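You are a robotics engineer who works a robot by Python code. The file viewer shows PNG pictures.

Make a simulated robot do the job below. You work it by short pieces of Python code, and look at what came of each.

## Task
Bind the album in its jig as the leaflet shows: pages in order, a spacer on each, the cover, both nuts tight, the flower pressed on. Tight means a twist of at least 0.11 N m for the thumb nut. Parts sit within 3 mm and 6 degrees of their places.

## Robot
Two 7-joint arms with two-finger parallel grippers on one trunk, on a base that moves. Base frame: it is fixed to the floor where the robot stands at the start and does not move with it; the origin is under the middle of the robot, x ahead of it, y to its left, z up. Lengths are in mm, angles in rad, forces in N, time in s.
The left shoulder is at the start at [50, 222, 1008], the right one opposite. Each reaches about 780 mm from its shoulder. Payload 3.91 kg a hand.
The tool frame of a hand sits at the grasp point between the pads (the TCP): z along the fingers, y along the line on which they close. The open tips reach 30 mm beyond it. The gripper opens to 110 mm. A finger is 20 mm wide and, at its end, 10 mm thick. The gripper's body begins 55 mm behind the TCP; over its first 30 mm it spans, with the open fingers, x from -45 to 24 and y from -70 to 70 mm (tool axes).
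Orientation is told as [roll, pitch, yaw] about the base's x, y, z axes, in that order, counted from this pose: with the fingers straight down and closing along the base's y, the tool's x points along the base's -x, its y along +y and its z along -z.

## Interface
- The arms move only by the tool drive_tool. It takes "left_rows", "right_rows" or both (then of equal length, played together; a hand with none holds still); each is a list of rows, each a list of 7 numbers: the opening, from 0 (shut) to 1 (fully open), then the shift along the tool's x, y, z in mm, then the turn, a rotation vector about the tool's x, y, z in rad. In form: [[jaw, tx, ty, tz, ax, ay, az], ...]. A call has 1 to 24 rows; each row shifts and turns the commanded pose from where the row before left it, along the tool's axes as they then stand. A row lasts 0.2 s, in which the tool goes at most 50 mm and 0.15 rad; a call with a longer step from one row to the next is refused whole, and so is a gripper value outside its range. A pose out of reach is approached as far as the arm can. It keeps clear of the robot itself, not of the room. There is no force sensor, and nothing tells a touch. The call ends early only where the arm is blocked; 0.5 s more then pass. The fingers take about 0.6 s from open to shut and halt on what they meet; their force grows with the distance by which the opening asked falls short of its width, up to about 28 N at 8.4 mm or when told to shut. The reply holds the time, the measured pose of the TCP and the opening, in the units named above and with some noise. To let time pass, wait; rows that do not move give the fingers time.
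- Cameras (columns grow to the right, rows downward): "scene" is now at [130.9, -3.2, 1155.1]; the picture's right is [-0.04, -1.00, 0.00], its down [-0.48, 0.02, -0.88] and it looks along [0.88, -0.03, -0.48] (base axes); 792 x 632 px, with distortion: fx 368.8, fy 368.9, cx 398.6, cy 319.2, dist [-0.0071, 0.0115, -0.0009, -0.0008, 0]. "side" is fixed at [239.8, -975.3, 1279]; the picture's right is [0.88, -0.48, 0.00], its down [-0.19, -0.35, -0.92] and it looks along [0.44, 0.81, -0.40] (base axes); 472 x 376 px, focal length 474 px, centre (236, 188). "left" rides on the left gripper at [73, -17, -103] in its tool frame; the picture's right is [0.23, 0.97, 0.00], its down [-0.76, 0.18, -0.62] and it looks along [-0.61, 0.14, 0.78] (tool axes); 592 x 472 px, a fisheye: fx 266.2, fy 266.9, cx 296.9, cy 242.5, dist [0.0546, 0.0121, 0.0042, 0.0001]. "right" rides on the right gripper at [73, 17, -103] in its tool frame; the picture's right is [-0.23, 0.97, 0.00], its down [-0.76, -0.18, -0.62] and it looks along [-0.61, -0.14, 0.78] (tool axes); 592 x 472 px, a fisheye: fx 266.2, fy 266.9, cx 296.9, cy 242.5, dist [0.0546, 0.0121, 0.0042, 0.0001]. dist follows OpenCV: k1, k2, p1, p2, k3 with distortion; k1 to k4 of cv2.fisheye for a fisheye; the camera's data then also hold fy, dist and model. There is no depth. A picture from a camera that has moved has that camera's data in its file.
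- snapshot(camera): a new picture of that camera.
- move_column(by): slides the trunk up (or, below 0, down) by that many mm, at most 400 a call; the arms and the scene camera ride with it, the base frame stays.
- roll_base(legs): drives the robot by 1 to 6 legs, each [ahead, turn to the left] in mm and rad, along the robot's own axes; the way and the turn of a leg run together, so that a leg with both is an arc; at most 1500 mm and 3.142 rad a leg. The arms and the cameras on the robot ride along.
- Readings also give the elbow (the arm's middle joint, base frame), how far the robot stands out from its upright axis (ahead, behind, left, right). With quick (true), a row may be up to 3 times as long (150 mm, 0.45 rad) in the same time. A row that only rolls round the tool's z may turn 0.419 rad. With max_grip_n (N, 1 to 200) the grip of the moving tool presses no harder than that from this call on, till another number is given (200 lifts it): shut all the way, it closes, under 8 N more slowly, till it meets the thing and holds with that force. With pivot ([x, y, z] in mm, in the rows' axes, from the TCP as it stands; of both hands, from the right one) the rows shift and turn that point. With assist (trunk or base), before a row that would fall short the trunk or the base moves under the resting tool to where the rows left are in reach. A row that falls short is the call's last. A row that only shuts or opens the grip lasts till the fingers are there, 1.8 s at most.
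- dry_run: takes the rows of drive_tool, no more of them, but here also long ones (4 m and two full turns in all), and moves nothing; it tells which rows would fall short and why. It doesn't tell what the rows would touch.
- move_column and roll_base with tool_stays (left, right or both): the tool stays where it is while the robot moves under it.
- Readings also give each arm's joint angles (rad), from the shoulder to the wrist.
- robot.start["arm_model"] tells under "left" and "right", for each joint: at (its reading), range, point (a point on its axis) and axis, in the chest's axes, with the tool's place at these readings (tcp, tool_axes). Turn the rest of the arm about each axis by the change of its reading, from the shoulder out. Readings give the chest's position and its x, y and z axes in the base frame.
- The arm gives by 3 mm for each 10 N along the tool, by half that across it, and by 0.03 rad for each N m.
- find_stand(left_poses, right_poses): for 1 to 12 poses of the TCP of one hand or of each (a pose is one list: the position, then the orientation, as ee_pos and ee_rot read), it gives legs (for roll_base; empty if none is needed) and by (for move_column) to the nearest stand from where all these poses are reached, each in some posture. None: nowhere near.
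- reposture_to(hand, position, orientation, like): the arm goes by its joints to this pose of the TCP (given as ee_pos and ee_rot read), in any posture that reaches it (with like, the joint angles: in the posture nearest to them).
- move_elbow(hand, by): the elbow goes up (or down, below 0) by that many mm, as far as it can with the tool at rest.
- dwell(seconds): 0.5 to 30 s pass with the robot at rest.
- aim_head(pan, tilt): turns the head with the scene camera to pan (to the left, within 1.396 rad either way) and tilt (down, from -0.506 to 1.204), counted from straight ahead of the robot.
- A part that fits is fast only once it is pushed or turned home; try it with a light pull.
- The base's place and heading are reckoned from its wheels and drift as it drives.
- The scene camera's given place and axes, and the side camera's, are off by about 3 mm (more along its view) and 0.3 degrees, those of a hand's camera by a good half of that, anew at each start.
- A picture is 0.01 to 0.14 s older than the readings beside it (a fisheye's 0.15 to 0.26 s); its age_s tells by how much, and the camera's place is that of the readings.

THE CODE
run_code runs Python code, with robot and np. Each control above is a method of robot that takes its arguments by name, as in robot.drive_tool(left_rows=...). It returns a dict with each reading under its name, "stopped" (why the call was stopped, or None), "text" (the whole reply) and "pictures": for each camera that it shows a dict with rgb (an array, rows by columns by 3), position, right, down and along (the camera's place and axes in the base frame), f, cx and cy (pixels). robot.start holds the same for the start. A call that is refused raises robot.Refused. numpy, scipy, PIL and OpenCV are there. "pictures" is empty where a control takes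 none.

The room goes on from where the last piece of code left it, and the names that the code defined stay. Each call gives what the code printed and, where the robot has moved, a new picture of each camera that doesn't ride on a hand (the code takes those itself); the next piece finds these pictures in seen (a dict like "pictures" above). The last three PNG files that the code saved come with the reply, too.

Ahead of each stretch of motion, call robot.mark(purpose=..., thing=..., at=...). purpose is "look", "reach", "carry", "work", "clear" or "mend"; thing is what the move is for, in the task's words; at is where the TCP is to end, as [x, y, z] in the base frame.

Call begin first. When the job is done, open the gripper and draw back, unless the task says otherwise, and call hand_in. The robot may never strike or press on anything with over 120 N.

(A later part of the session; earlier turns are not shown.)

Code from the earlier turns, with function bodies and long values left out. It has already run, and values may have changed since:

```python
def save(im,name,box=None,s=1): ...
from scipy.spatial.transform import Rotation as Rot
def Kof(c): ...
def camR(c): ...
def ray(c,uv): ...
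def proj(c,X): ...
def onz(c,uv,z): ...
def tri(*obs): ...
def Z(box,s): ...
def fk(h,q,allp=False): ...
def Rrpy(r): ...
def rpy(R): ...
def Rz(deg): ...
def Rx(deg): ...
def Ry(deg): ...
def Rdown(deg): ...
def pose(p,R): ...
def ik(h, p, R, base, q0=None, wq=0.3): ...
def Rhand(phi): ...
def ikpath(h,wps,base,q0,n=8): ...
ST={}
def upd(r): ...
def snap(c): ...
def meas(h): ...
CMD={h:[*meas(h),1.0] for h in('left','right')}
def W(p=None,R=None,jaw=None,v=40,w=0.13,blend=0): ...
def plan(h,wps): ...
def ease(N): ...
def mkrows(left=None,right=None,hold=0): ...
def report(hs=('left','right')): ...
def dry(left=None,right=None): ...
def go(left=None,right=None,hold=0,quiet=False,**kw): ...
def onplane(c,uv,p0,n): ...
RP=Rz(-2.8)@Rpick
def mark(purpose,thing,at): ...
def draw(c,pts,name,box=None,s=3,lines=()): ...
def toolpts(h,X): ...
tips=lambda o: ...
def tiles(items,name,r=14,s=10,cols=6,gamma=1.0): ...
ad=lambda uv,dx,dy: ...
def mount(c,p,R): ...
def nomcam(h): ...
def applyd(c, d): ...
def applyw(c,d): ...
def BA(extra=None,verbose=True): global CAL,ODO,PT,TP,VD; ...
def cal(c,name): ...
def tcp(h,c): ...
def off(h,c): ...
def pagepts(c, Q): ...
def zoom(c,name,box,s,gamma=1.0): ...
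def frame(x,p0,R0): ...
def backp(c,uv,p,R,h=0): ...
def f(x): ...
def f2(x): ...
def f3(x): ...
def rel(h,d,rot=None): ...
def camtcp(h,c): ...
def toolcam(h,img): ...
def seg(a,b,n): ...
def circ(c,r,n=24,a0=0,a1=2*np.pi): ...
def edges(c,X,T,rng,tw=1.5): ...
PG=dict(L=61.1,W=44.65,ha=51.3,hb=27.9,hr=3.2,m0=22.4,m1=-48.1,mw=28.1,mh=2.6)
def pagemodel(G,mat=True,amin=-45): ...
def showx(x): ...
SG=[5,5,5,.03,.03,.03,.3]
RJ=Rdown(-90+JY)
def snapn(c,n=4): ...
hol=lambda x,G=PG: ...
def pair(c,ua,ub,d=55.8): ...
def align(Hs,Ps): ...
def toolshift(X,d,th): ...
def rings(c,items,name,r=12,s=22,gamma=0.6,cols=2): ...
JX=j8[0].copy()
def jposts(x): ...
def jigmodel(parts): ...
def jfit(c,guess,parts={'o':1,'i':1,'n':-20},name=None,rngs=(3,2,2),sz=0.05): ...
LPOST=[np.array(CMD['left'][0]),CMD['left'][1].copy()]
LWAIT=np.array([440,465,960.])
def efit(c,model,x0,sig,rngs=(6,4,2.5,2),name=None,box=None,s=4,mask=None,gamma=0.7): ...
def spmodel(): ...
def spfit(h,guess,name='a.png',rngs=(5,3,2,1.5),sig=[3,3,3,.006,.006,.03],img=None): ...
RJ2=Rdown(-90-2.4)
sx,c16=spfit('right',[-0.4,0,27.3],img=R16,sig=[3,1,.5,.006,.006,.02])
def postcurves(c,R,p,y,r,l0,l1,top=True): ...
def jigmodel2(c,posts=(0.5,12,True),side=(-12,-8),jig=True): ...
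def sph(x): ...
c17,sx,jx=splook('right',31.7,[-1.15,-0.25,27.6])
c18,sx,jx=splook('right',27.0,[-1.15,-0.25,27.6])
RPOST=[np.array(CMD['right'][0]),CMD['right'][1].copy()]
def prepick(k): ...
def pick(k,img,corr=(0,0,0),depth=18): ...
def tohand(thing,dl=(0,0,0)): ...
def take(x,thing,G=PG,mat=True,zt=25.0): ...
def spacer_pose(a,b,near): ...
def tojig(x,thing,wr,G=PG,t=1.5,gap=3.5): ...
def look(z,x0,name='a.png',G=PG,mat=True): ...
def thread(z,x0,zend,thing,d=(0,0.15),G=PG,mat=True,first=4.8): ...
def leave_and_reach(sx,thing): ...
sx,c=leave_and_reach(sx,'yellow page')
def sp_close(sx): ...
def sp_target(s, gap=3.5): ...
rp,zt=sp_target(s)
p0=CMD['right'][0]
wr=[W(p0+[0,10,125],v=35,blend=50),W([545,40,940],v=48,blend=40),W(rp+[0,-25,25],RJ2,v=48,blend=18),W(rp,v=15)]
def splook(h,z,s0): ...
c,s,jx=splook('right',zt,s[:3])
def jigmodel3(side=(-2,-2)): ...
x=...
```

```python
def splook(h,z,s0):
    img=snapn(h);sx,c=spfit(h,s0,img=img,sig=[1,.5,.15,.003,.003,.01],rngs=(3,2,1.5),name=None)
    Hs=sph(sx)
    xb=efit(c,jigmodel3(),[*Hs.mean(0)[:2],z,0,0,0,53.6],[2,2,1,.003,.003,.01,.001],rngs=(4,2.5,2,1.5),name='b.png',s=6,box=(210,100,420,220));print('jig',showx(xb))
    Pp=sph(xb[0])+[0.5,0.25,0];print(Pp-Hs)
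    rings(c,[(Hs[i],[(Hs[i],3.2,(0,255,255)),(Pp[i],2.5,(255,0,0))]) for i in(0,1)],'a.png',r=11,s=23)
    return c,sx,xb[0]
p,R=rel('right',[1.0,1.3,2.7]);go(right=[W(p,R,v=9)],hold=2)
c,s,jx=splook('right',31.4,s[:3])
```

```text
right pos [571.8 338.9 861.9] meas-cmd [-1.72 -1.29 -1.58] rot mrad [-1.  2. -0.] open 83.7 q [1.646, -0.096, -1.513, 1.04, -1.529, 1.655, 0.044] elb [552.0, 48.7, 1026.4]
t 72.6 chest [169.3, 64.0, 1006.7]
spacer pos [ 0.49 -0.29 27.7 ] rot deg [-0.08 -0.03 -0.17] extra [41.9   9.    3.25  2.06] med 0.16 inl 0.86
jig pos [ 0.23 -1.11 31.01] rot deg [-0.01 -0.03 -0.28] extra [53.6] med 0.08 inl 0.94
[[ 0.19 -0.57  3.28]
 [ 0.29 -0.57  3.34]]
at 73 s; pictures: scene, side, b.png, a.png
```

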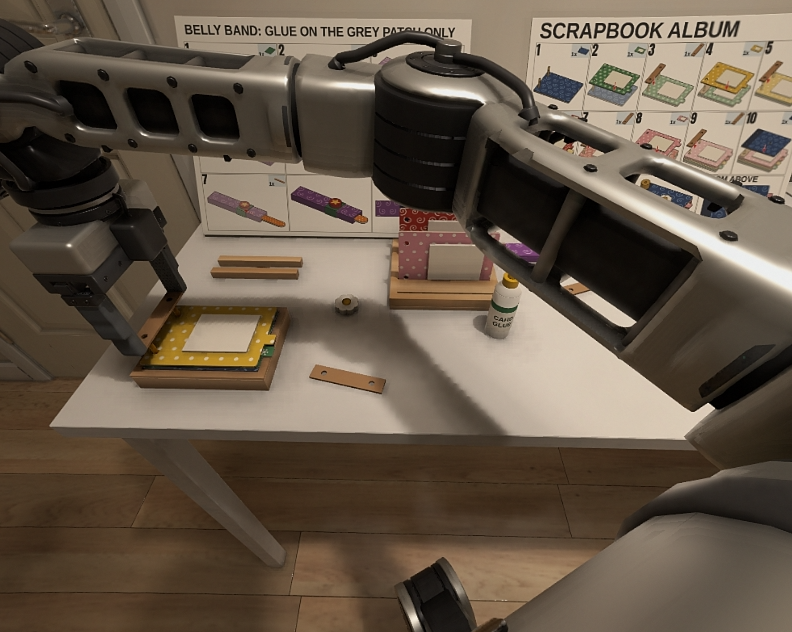

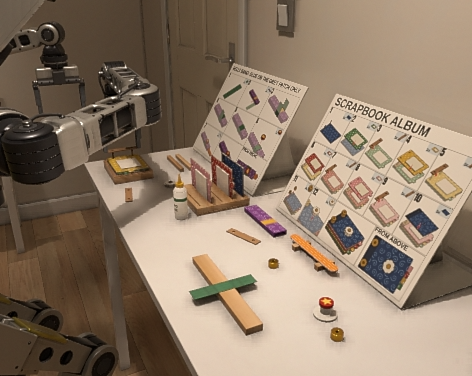

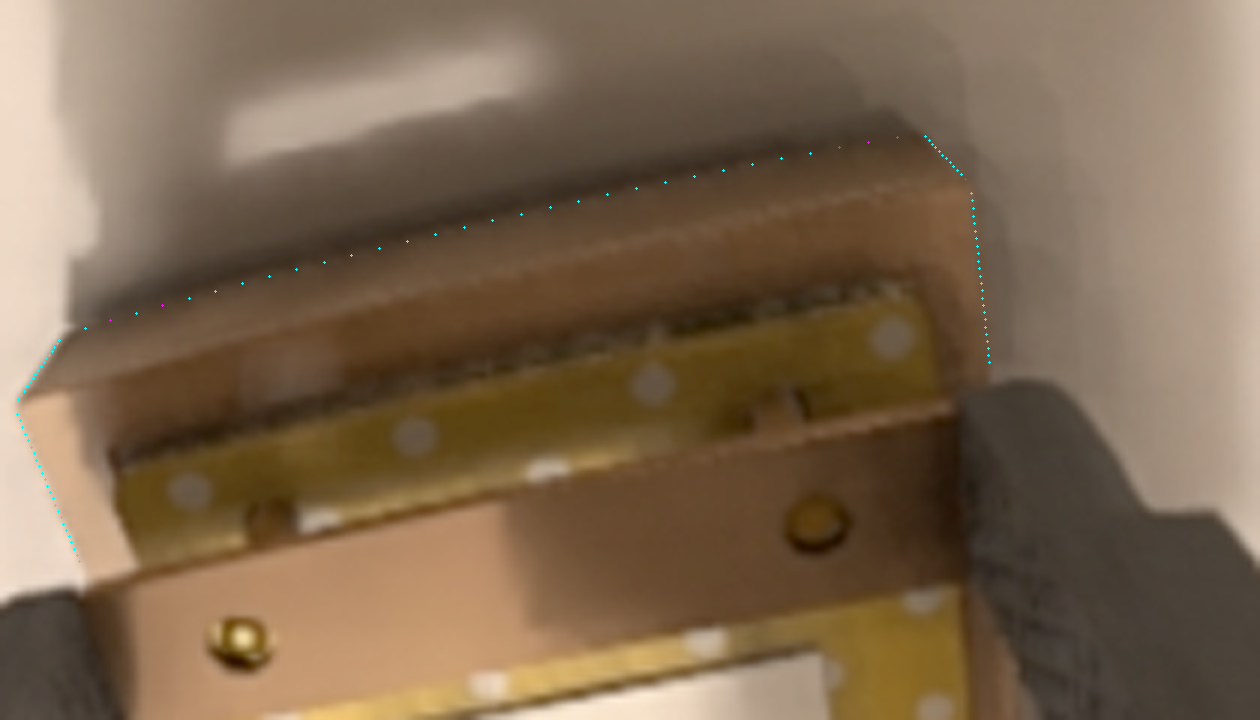

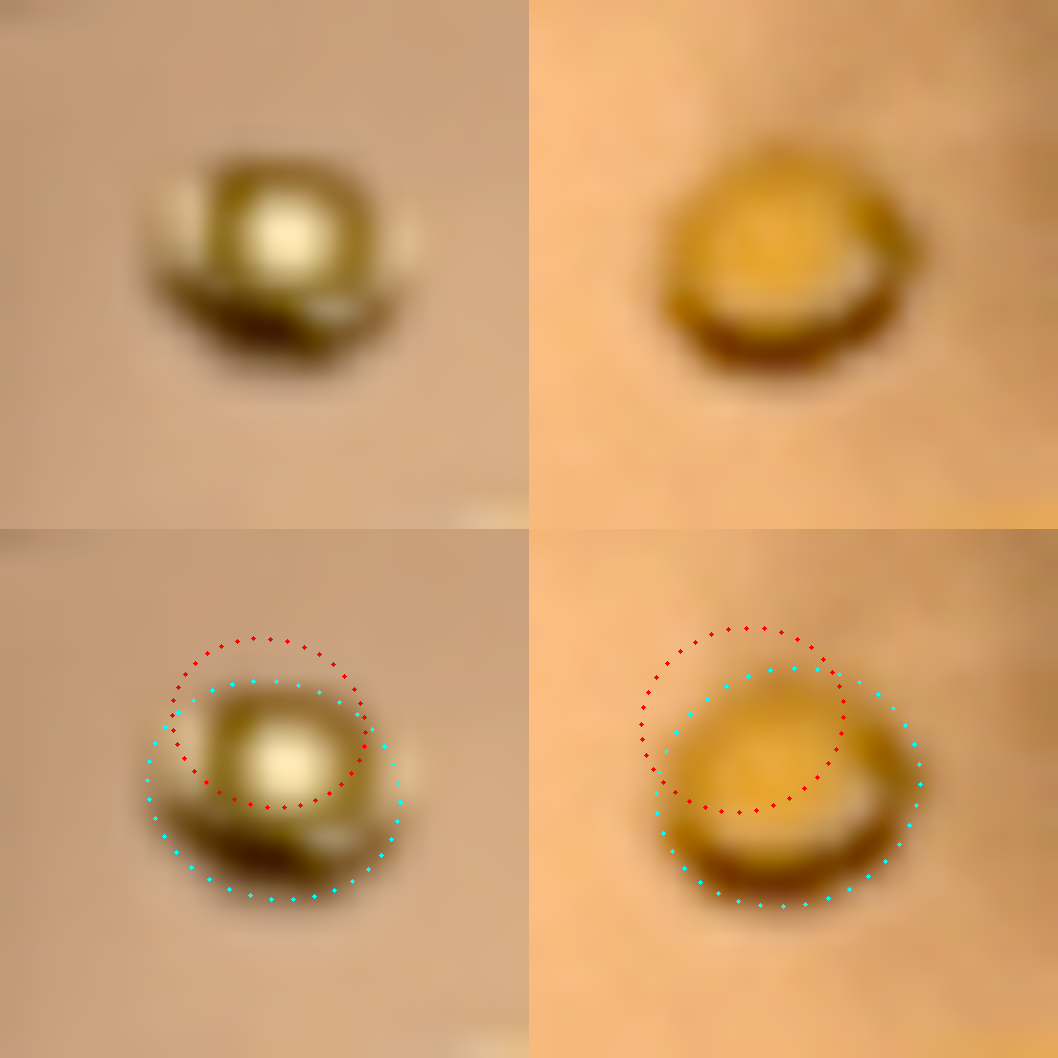

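```python
p,R=rel('right',[-0.6,0.0,0.6]);p2,_=rel('right',[-0.6,0.0,4.4]);go(right=[W(p,R,v=1),W(p2,v=1.7)],hold=2)
c,s,jx=splook('right',26.6,s[:3])
```

```text
right pos [572.1 339.1 858.9] meas-cmd [-1.4  -0.49 -0.18] rot mrad [-1.  2. -0.] open 83.7 q [1.639, -0.098, -1.518, 1.037, -1.534, 1.646, 0.044] elb [552.8, 51.7, 1027.9]
t 74.1 chest [169.4, 64.0, 1006.7]
spacer pos [ 0.45 -0.29 27.69] rot deg [-0.08  0.   -0.38] extra [41.9   9.    3.18  2.03] med 0.22 inl 0.75
jig pos [-0.34 -1.15 26.03] rot deg [ 0.    0.01 -0.26] extra [53.6] med 0.08 inl 0.94
[[-0.23 -0.61 -1.69]
 [-0.34 -0.61 -1.61]]
at 74 s; pictures: scene, side, b.png, a.png
```

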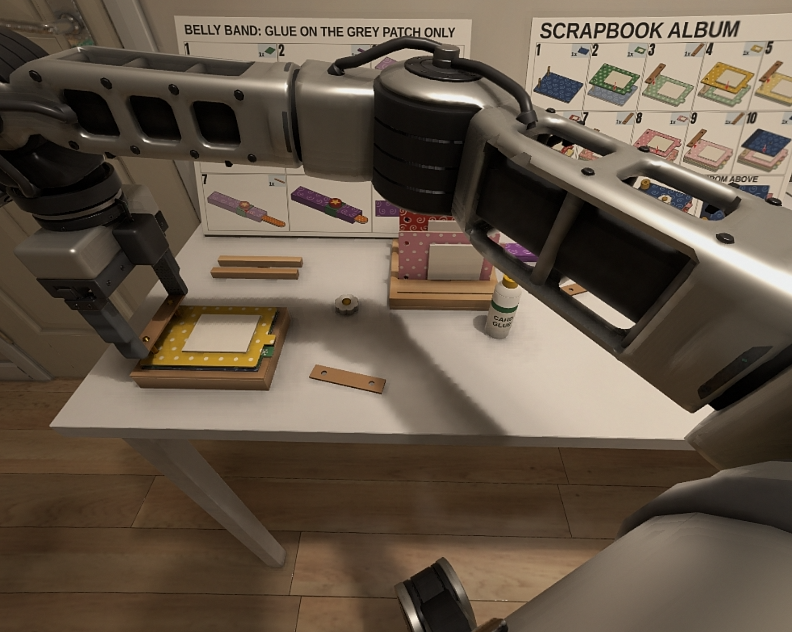

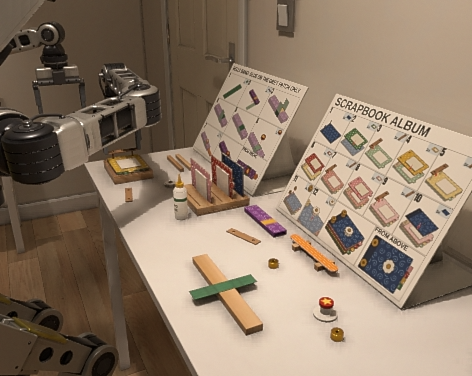

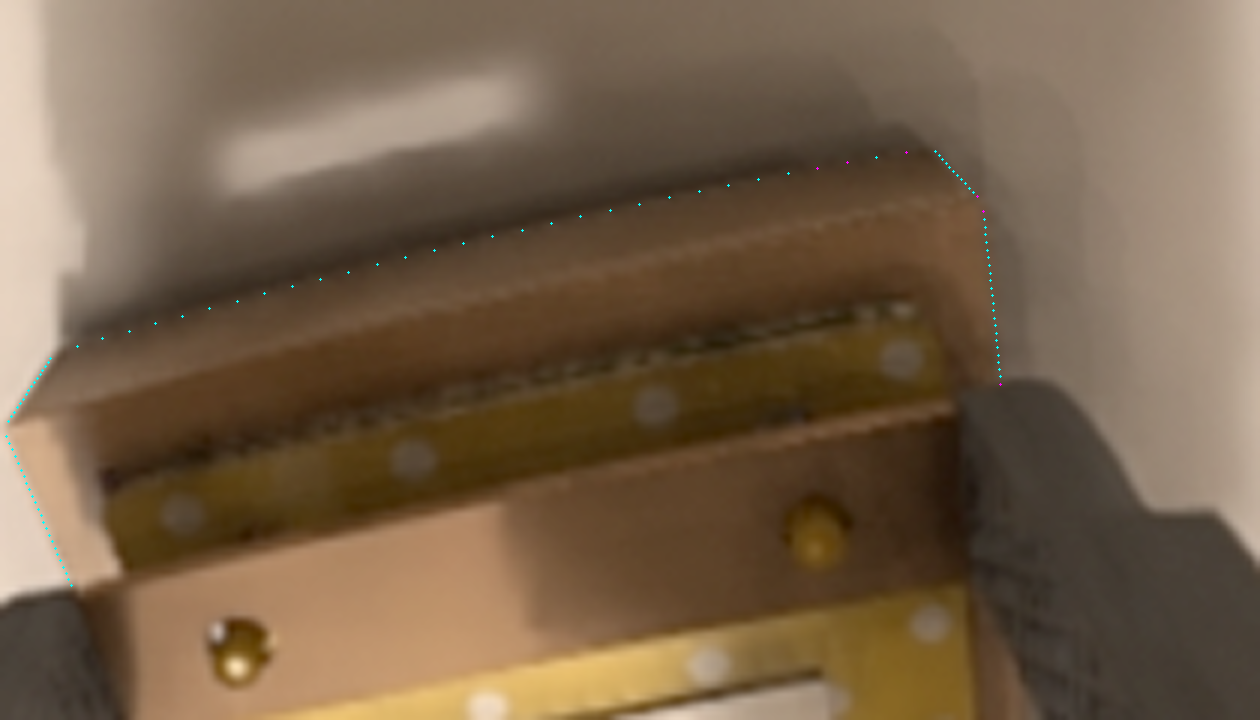

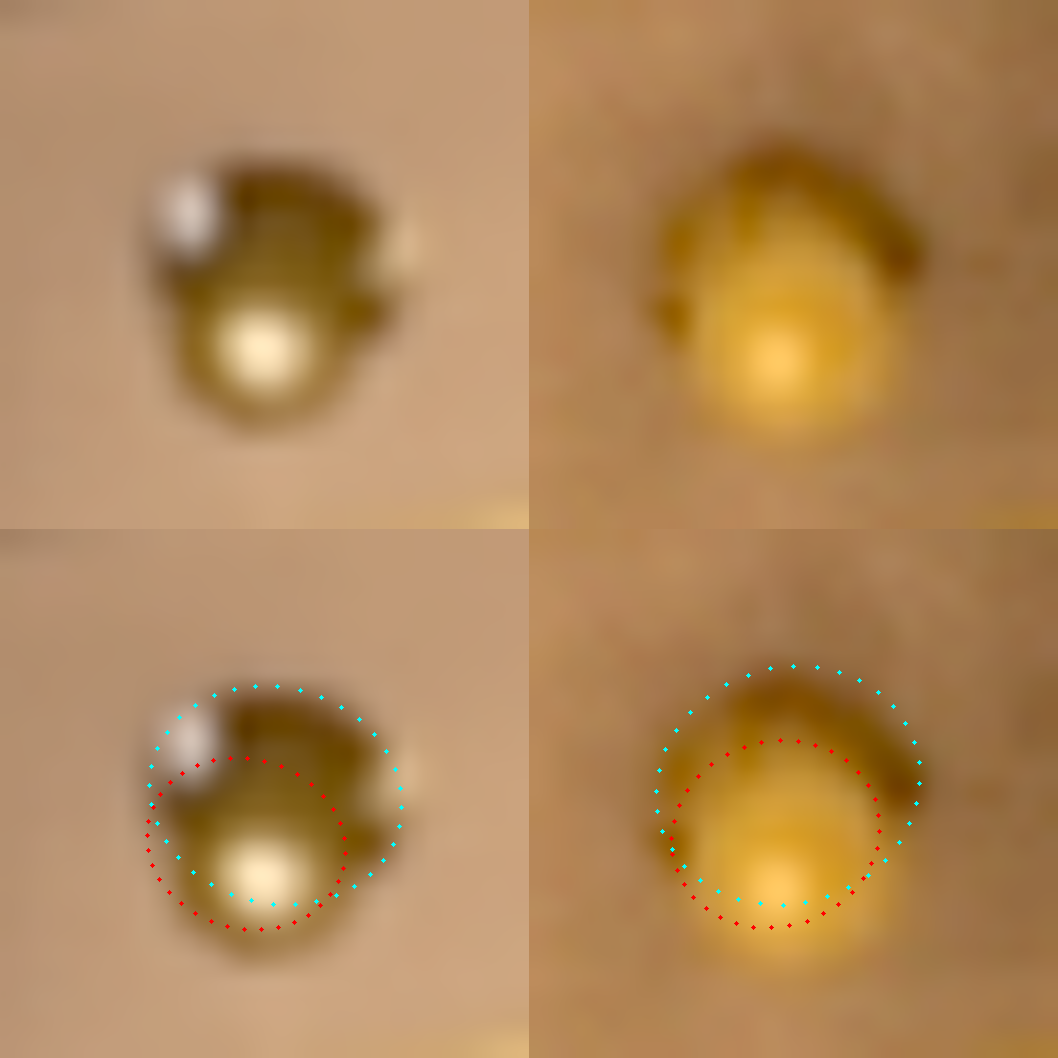

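```python
RPOST2=[np.array(CMD['right'][0]),CMD['right'][1].copy()]  # post tops about (0,-0.4,25.7)
p,R=rel('right',[-0.4,0.0,17.6]);mark('carry','spacer',p);go(right=[W(p,R,v=6)],hold=1)
mark('clear','spacer',CMD['right'][0]+[0,0,60])
go(right=[W(jaw=96/110)],hold=2,quiet=True,max_grip_n=200)
img=snapn('right');s_,c=spfit('right',[0,-0.3,28.5],img=img,sig=[1,1,1,.003,.003,.01],rngs=(3,2,1.5),name=None)
xb=efit(c,jigmodel2(c,posts=(0.5,12,True),jig=False),[0,-0.4,8,0,0,0,2.55,30.5],[2,2,1,.003,.003,.01,.1,.001],rngs=(3,2,1.5),name='b.png',s=5,box=(190,110,430,270));print('posts',showx(xb))
def torack(k,thing):
    p0=CMD['right'][0];pre=PT[k+' TR']-57*RP[:,2]+[0.5,2.0,0.8]
    wr=[W(p0+[0,0,65],v=30,blend=25),W([pre[0]-25,60,965],jaw=40/110,R=Rx(30)@RJ2,v=48,blend=60),W(pre+[0,-8,25],RP,16/110,v=40,blend=15),W(pre,v=25)]
    mark('reach',thing,PT[k+' TR']-12*RP[:,2])
    return wr
```

```text
right pos [574.1 338.5 840.3] meas-cmd [ 0.62 -0.69 -1.18] rot mrad [-1.  4. -0.] open 83.7 q [1.609, -0.091, -1.536, 1.049, -1.55, 1.618, 0.045] elb [555.5, 50.5, 1017.1]
t 75.4 chest [169.4, 64.0, 1006.7]
spacer pos [-1.72 -1.49 31.34] rot deg [-0.02  0.1  -0.05] extra [41.9   9.    3.35  1.85] med 0.34 inl 0.64
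posts pos [ 0.19 -0.93  8.05] rot deg [ 0.06  0.   -0.12] extra [ 2.4 30.5] med 0.10 inl 0.98
at 76 s; pictures: scene, side, b.png
```

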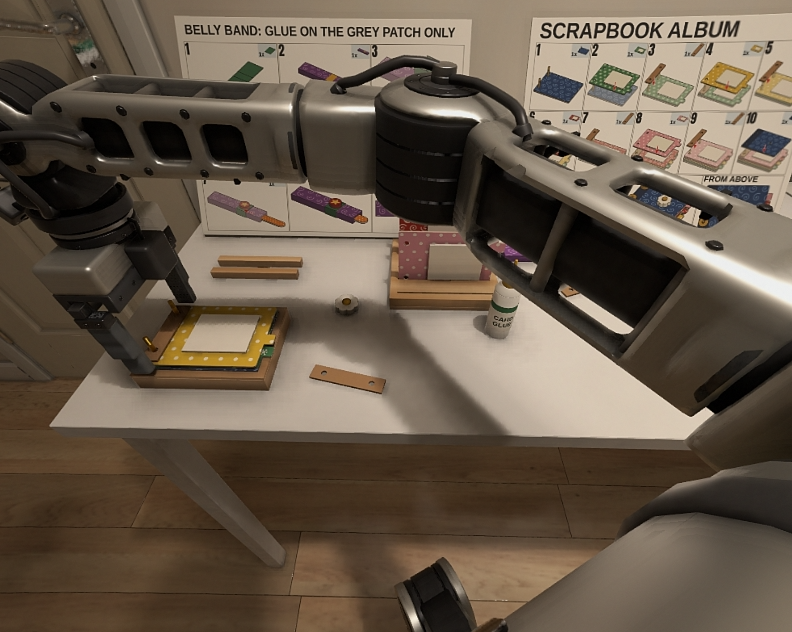

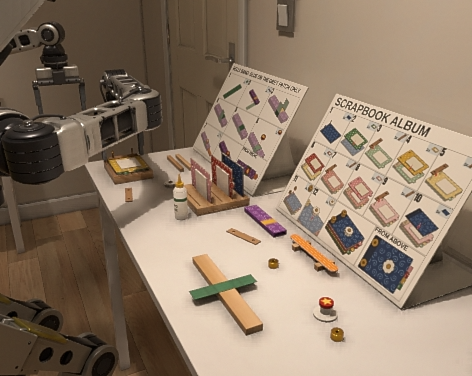

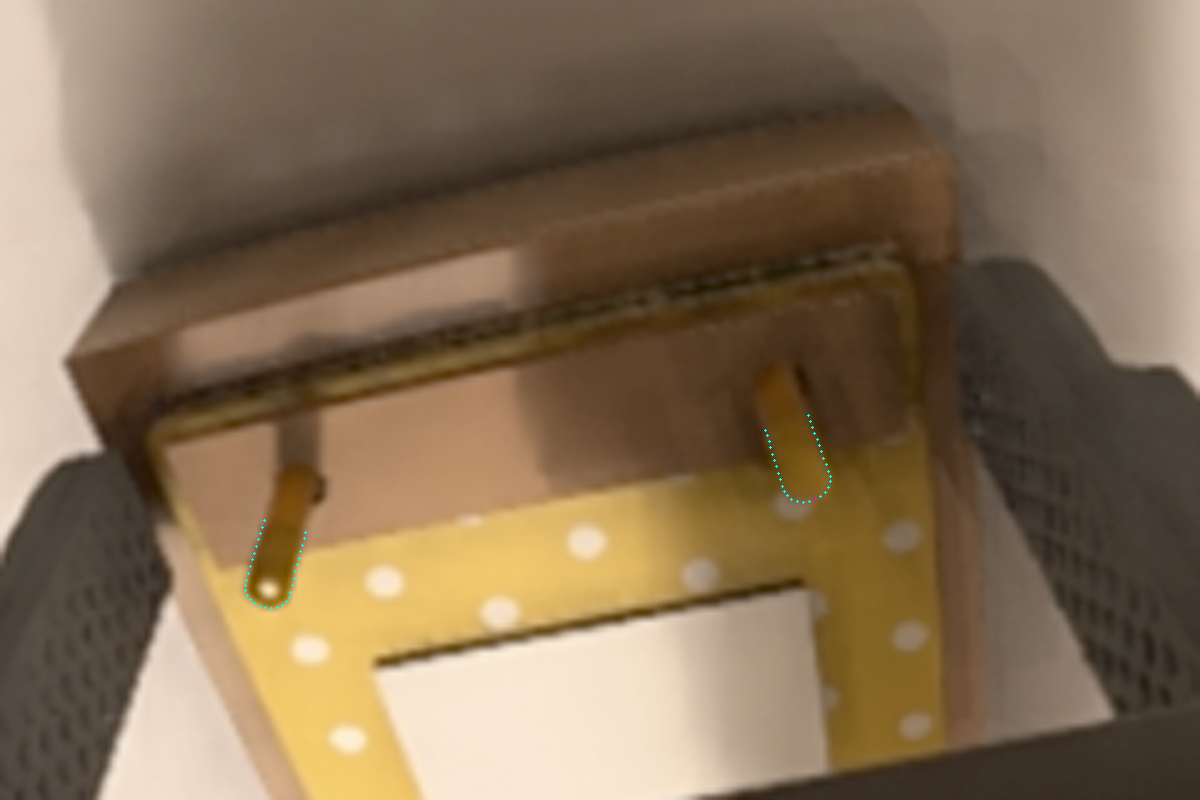

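```python
go(right=torack('red','red page'),hold=2)
R30=snapn('right');print(off('right',R30))
draw(cal(R30,'right'),[PT[k+s] for k in('pink','red','cov') for s in(' TL',' TR')],'a.png',(190,20,430,240),5)
```

```text
right pos [724.2 -91.4 915.7] meas-cmd [-0.74 -1.97  0.4 ] rot mrad [1. 1. 6.] open 16.2 q [1.237, 1.492, -1.089, 1.644, -0.937, 1.264, -1.0] elb [470.3, -364.0, 1009.8]
t 80.1 chest [168.9, 63.6, 1010.7]
[-0.45 -2.35  0.47]
at 80 s; pictures: scene, side, a.png
```

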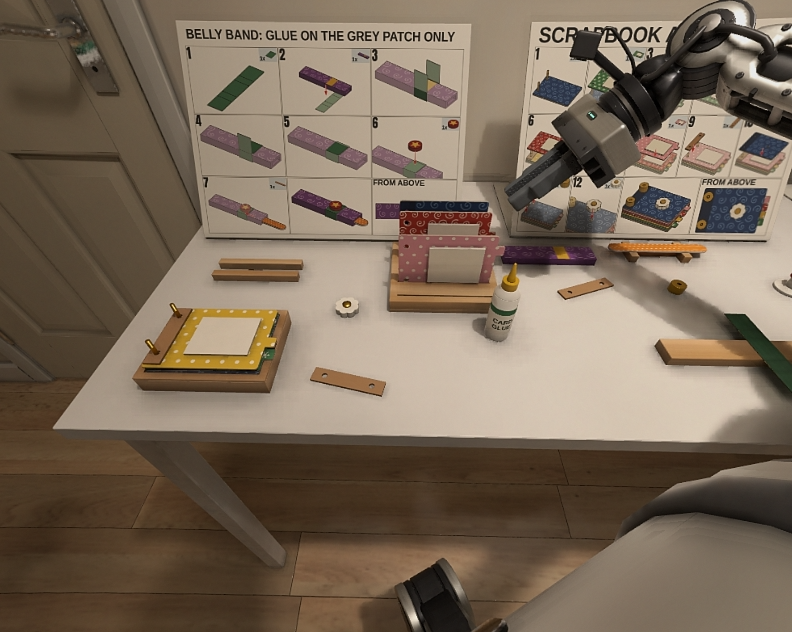

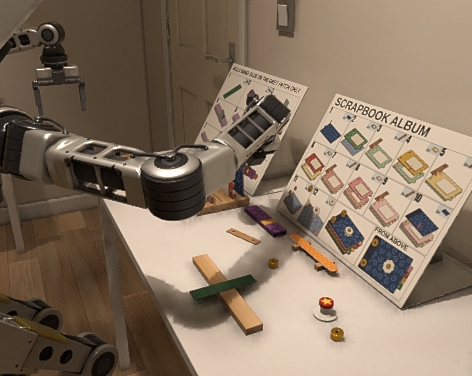

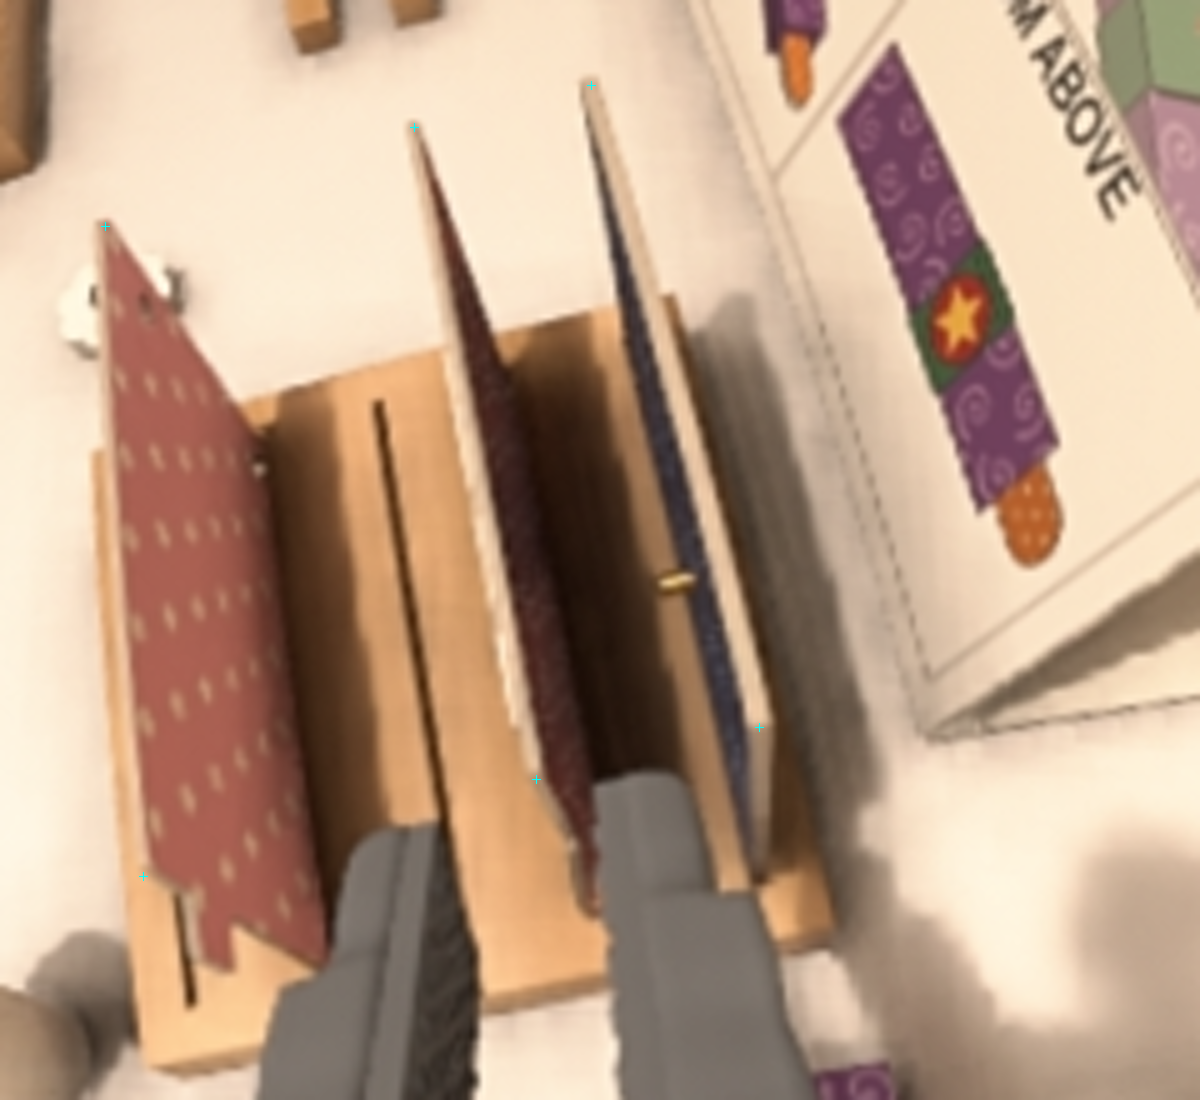

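```python
def pick2(k,img,corr=(0.5,-1.5,0.5),depth=17):
    pc,Rc=camtcp('right',img)
    g=CMD['right'][0]+PT[k+' TR']+np.array(corr)+(depth-30)*RP[:,2]-pc
    go(right=[W(g,v=25)],quiet=True)
    go(right=[W(jaw=0)],hold=1)
    print('tcp - corner',meas('right')[0]-PT[k+' TR'])
pick2('red',R30)
assert 0.8<ST['right_opening']<2.5
tohand('red page')
L31=snapn('left');x31=efit(toolcam('left',L31),pagemodel(PG),[3,0,42.5,0,0,0,3.05],SG,rngs=(9,6,4,2.5,2),name='a.png');print(showx(x31))
```

```text
right pos [727.4 -59.  883.9] meas-cmd [0.78 0.13 0.56] rot mrad [1. 1. 7.] open 1.1 q [1.187, 1.429, -1.121, 1.676, -0.988, 1.152, -0.976] elb [480.7, -356.9, 994.4]
t 81.8 chest [169.0, 63.6, 1010.7]
tcp - corner [ 0.99 -7.83  9.7 ]
left pos [537.3 166.9 993.1] meas-cmd [0.41 1.6  2.31] rot mrad [ 3.  2. -2.] open 107.2 q [2.112, 0.208, -1.559, 1.881, 1.613, -1.367, -0.281] elb [333.6, 433.8, 1158.3]
right pos [604.4  99.2 981.6] meas-cmd [-0.34 -1.19  1.27] rot mrad [ 1. -3.  6.] open 1.1 q [1.372, 1.023, -1.171, 1.663, -0.52, 1.363, -0.044] elb [563.3, -266.1, 982.5]
t 85.1 chest [167.5, 64.7, 1007.6]
pos [ 3.36 -1.61 43.44] rot deg [-0.37  0.53 -0.7 ] extra [3.04] med 0.22 inl 0.85
at 85 s; pictures: scene, side, a.png
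```

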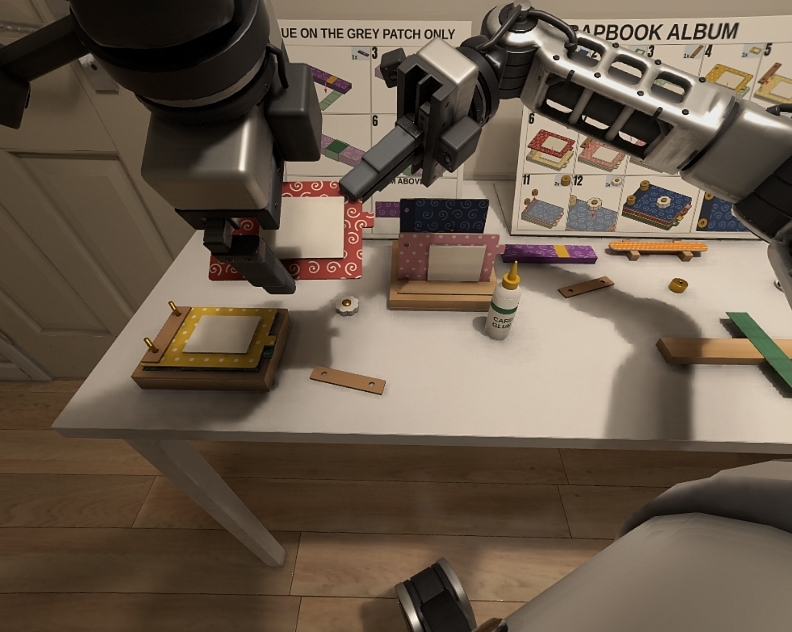

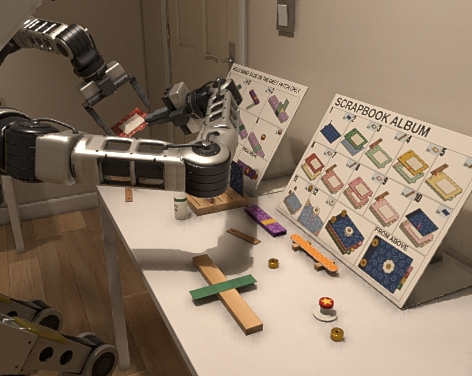

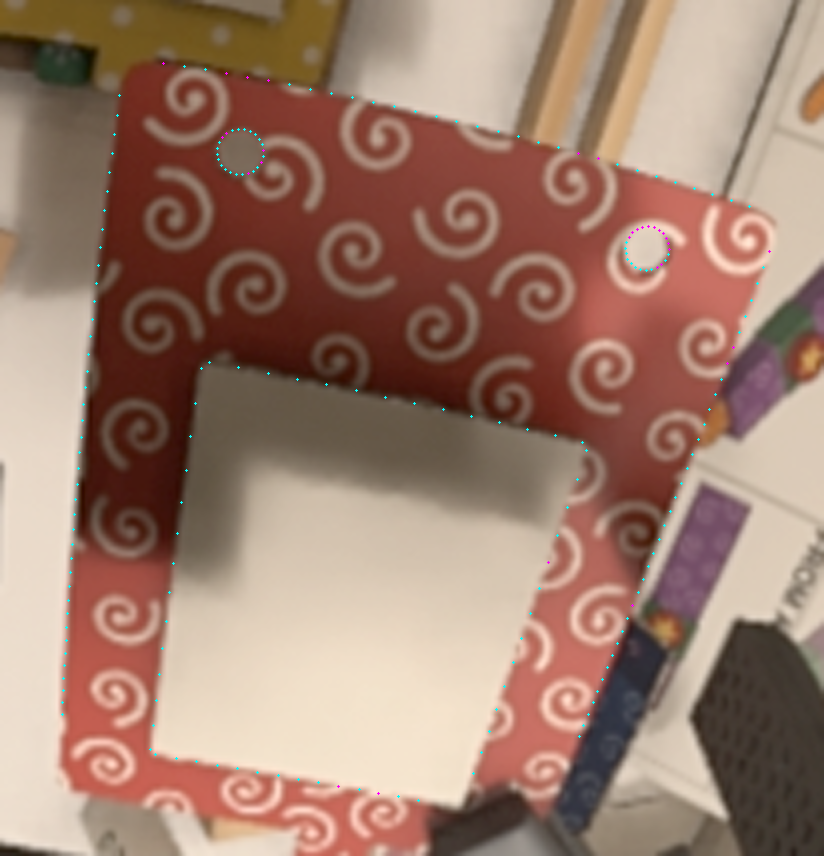

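```python
xR=take(x31[0],'red page',zt=26.2)
c4,Rs4,y4=spacer_pose('s4 hL','s4 hR',-161);print(c4,y4)
wr=[W(rel('right',[0,0,-40])[0],v=30,blend=15),W([665,-110,965],Rx(12)@Rs4,jaw=104/110,v=45,blend=50),W([c4[0],c4[1],890],Rs4,blend=20),W([c4[0],c4[1],828],v=30)]
```

```text
left pos [547.1 166.5 976.8] meas-cmd [2.99 0.84 1.75] rot mrad [-1.  4. -6.] open 89.5 q [2.077, 0.199, -1.587, 1.881, 1.569, -1.34, -0.262] elb [337.8, 431.1, 1151.6]
t 87.5 chest [167.6, 64.7, 1007.6]
pos [ 3.26 -0.02 24.72] rot deg [-0.36  0.96  0.2 ] extra [3.08] med 0.23 inl 0.84
[ 679.38 -193.8   781.67] -160.67915241035502
at 88 s; pictures: scene, side, a.png, b.png
```

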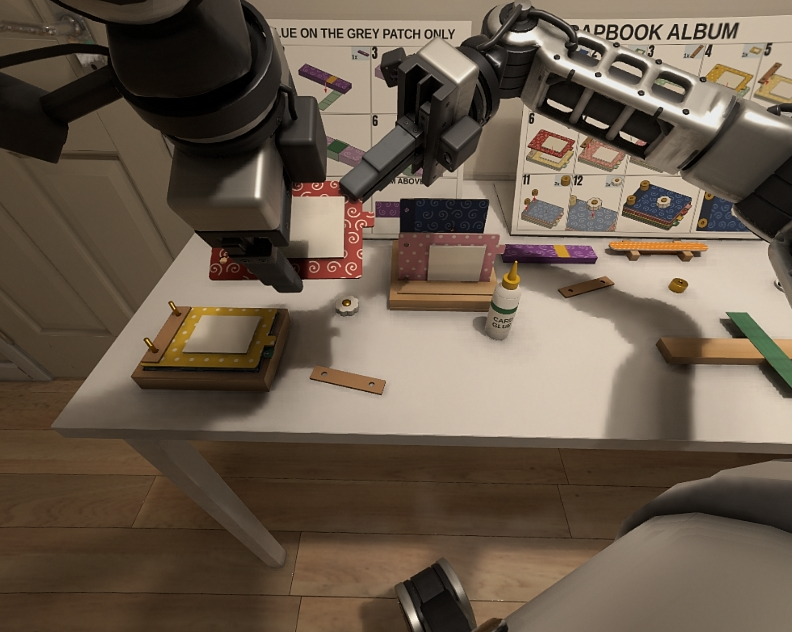

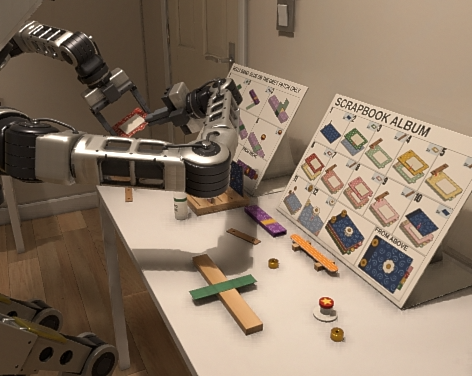

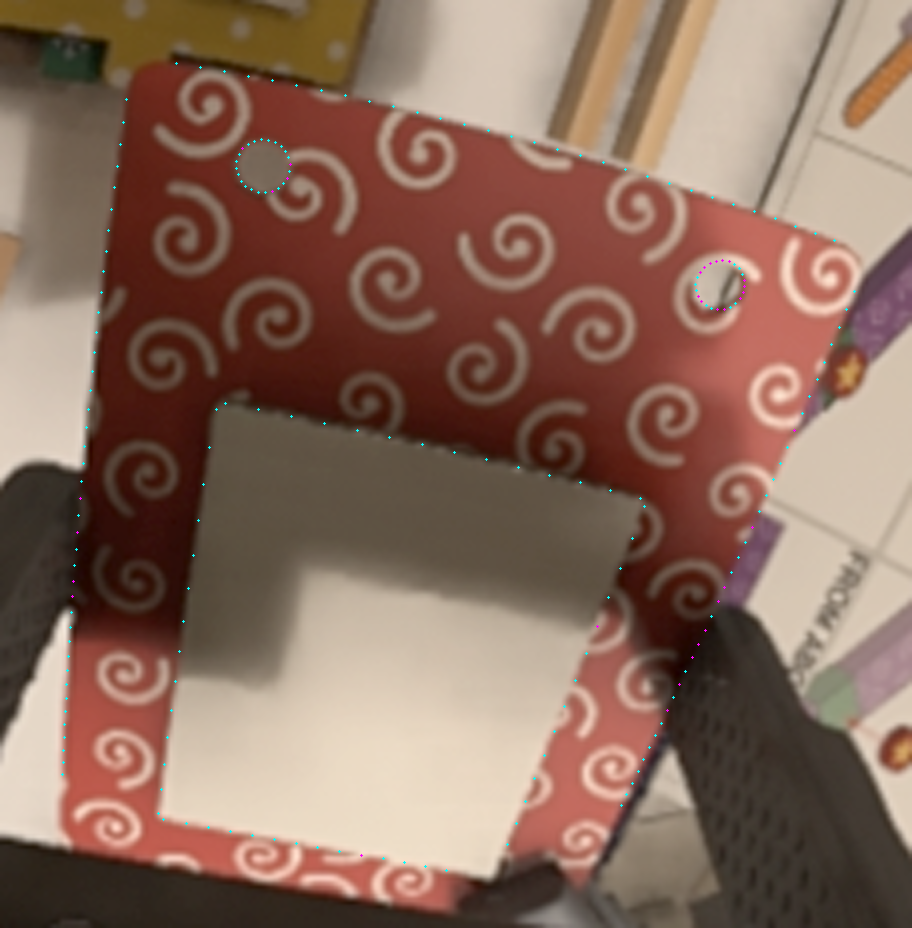

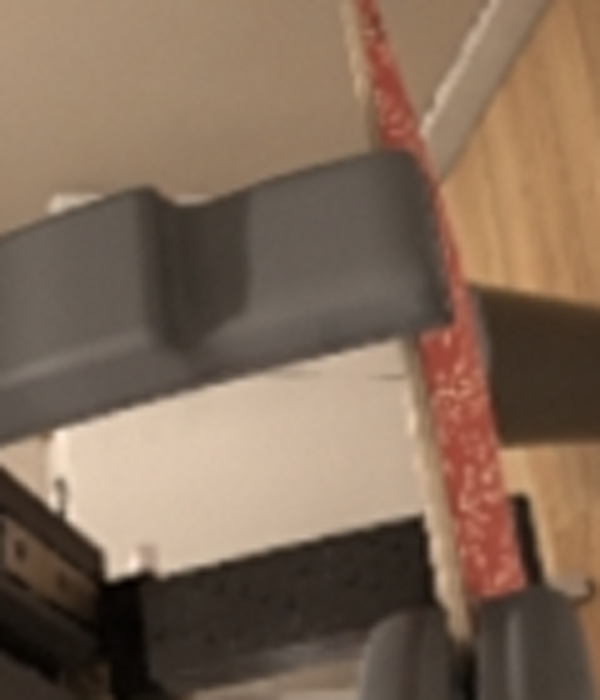

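```python
LPOST[0]=LPOST[0]+RJ@np.array([-0.8,0.1,0])
zt=tojig(xR,'red page',wr);print(zt)
c,xx,jj,e=look(zt,xR)
```

```text
left pos [569.8 282.8 862.3] meas-cmd [1.87 0.29 0.37] rot mrad [ 1. -4. -3.] open 89.5 q [1.808, 0.295, -1.738, 1.527, 1.799, -1.484, -0.85] elb [348.0, 468.6, 1074.0]
right pos [ 679.2 -194.6  827.4] meas-cmd [-0.18 -0.8  -0.6 ] rot mrad [-1. -0.  4.] open 104.0 q [1.395, 1.557, -1.365, 1.871, -1.564, 1.6, 0.407] elb [454.5, -374.3, 1007.3]
t 92.2 chest [167.6, 64.7, 1007.9]
28.857390762674008
page pos [ 3.26 -0.07 24.72] rot deg [-0.18  0.96  0.18] extra [3.06] med 0.23 inl 0.88
jig pos [55.63 -0.25 28.86] rot deg [ 0.44  0.01 -0.36] extra [18.6  10.71 53.43 45.52 30.51] med 0.11 inl 1.00
[[ 0.81 -0.34  4.68]
 [ 1.34 -0.34  5.29]]
at 92 s; pictures: scene, side, b.png, a.png
```

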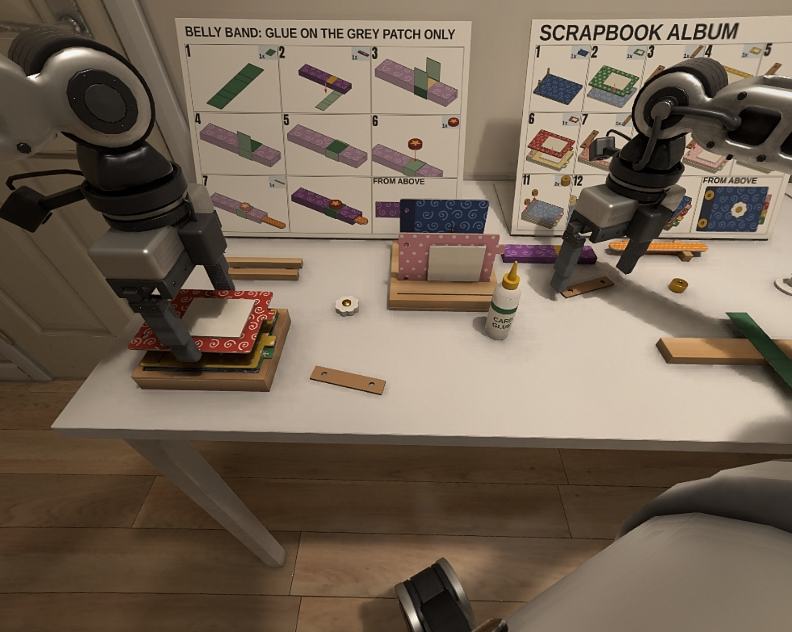

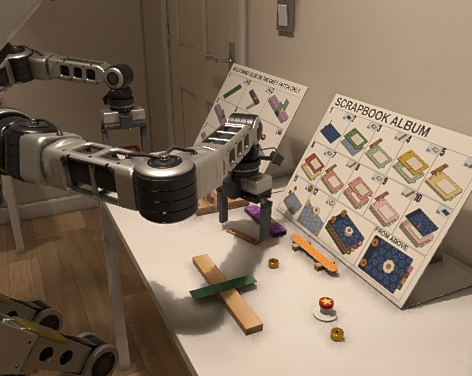

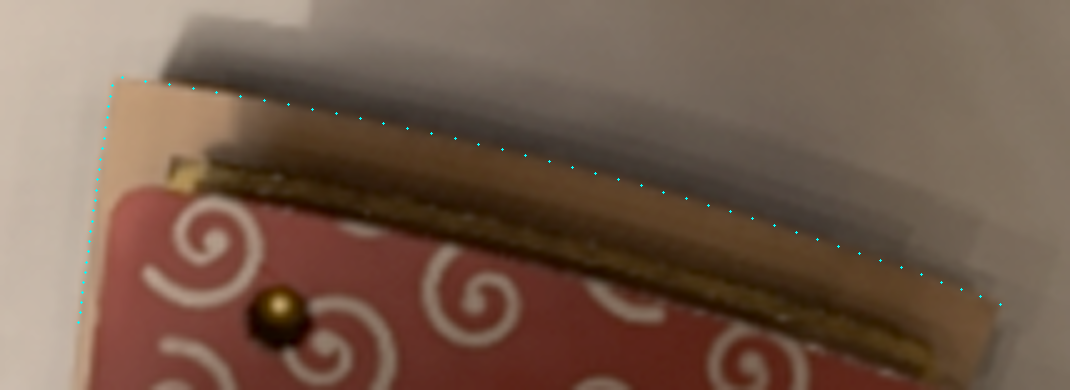

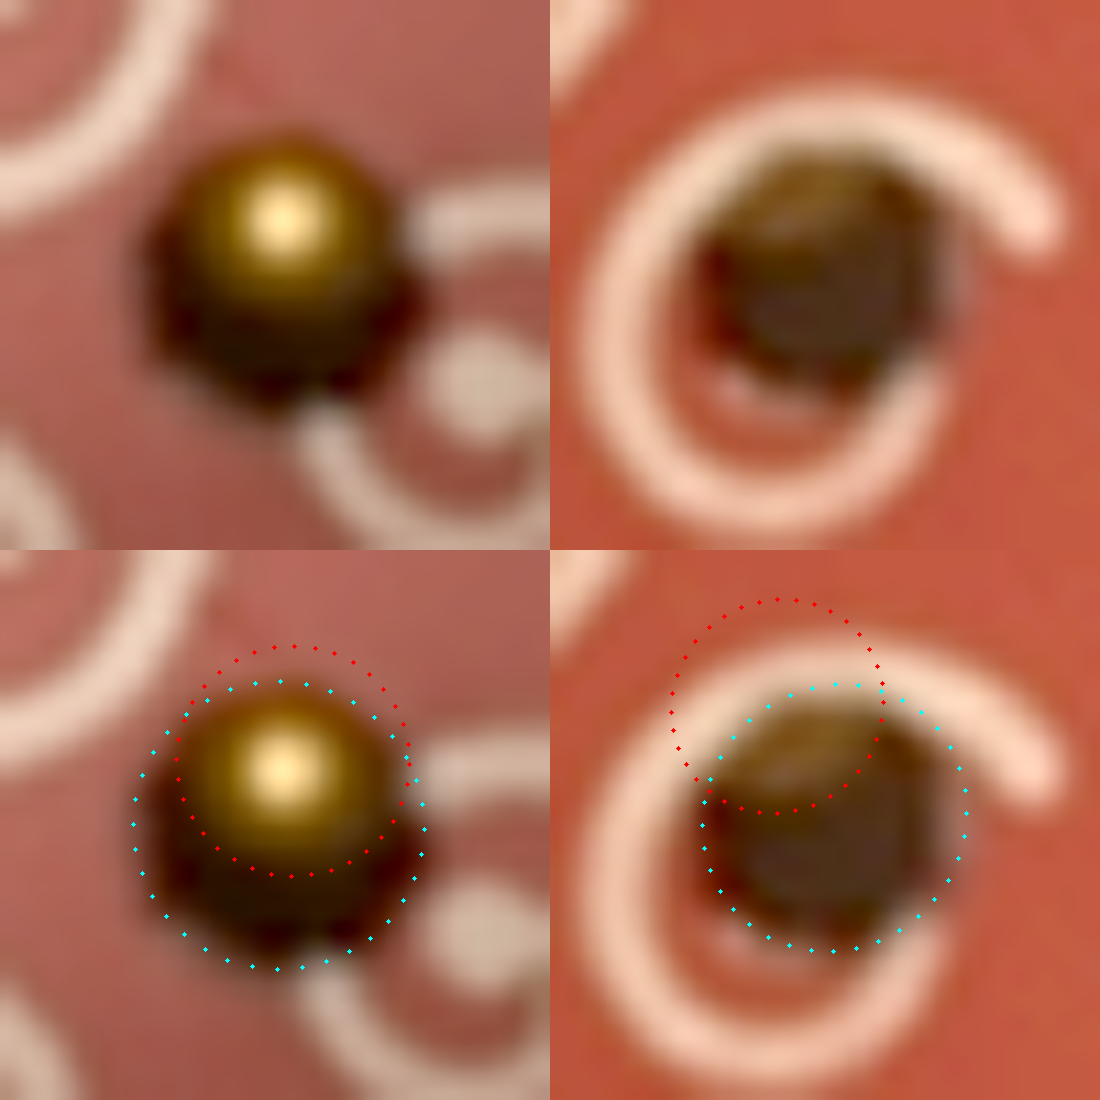

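```python
p,R=rel('left',[1.05,-0.2,2.2],[0,0,-0.009]);go(left=[W(p,R,v=10)],hold=2)
c,xx,jj,e=look(zt-2.2,xR)
```

```text
left pos [570.2 284.6 861. ] meas-cmd [2.42 1.03 1.27] rot mrad [-2. -3. -3.] open 89.5 q [1.803, 0.3, -1.742, 1.527, 1.796, -1.48, -0.845] elb [347.9, 468.5, 1071.5]
t 92.9 chest [167.6, 64.7, 1007.9]
page pos [ 3.2  -0.08 24.76] rot deg [-0.25  0.99  0.17] extra [3.05] med 0.24 inl 0.85
jig pos [53.26  0.3  26.66] rot deg [0.44 0.   0.09] extra [18.6  10.71 53.43 45.52 30.51] med 0.13 inl 0.97
[[-1.27  0.23  2.45]
 [-1.19  0.23  3.13]]
at 93 s; pictures: scene, side, b.png, a.png
```

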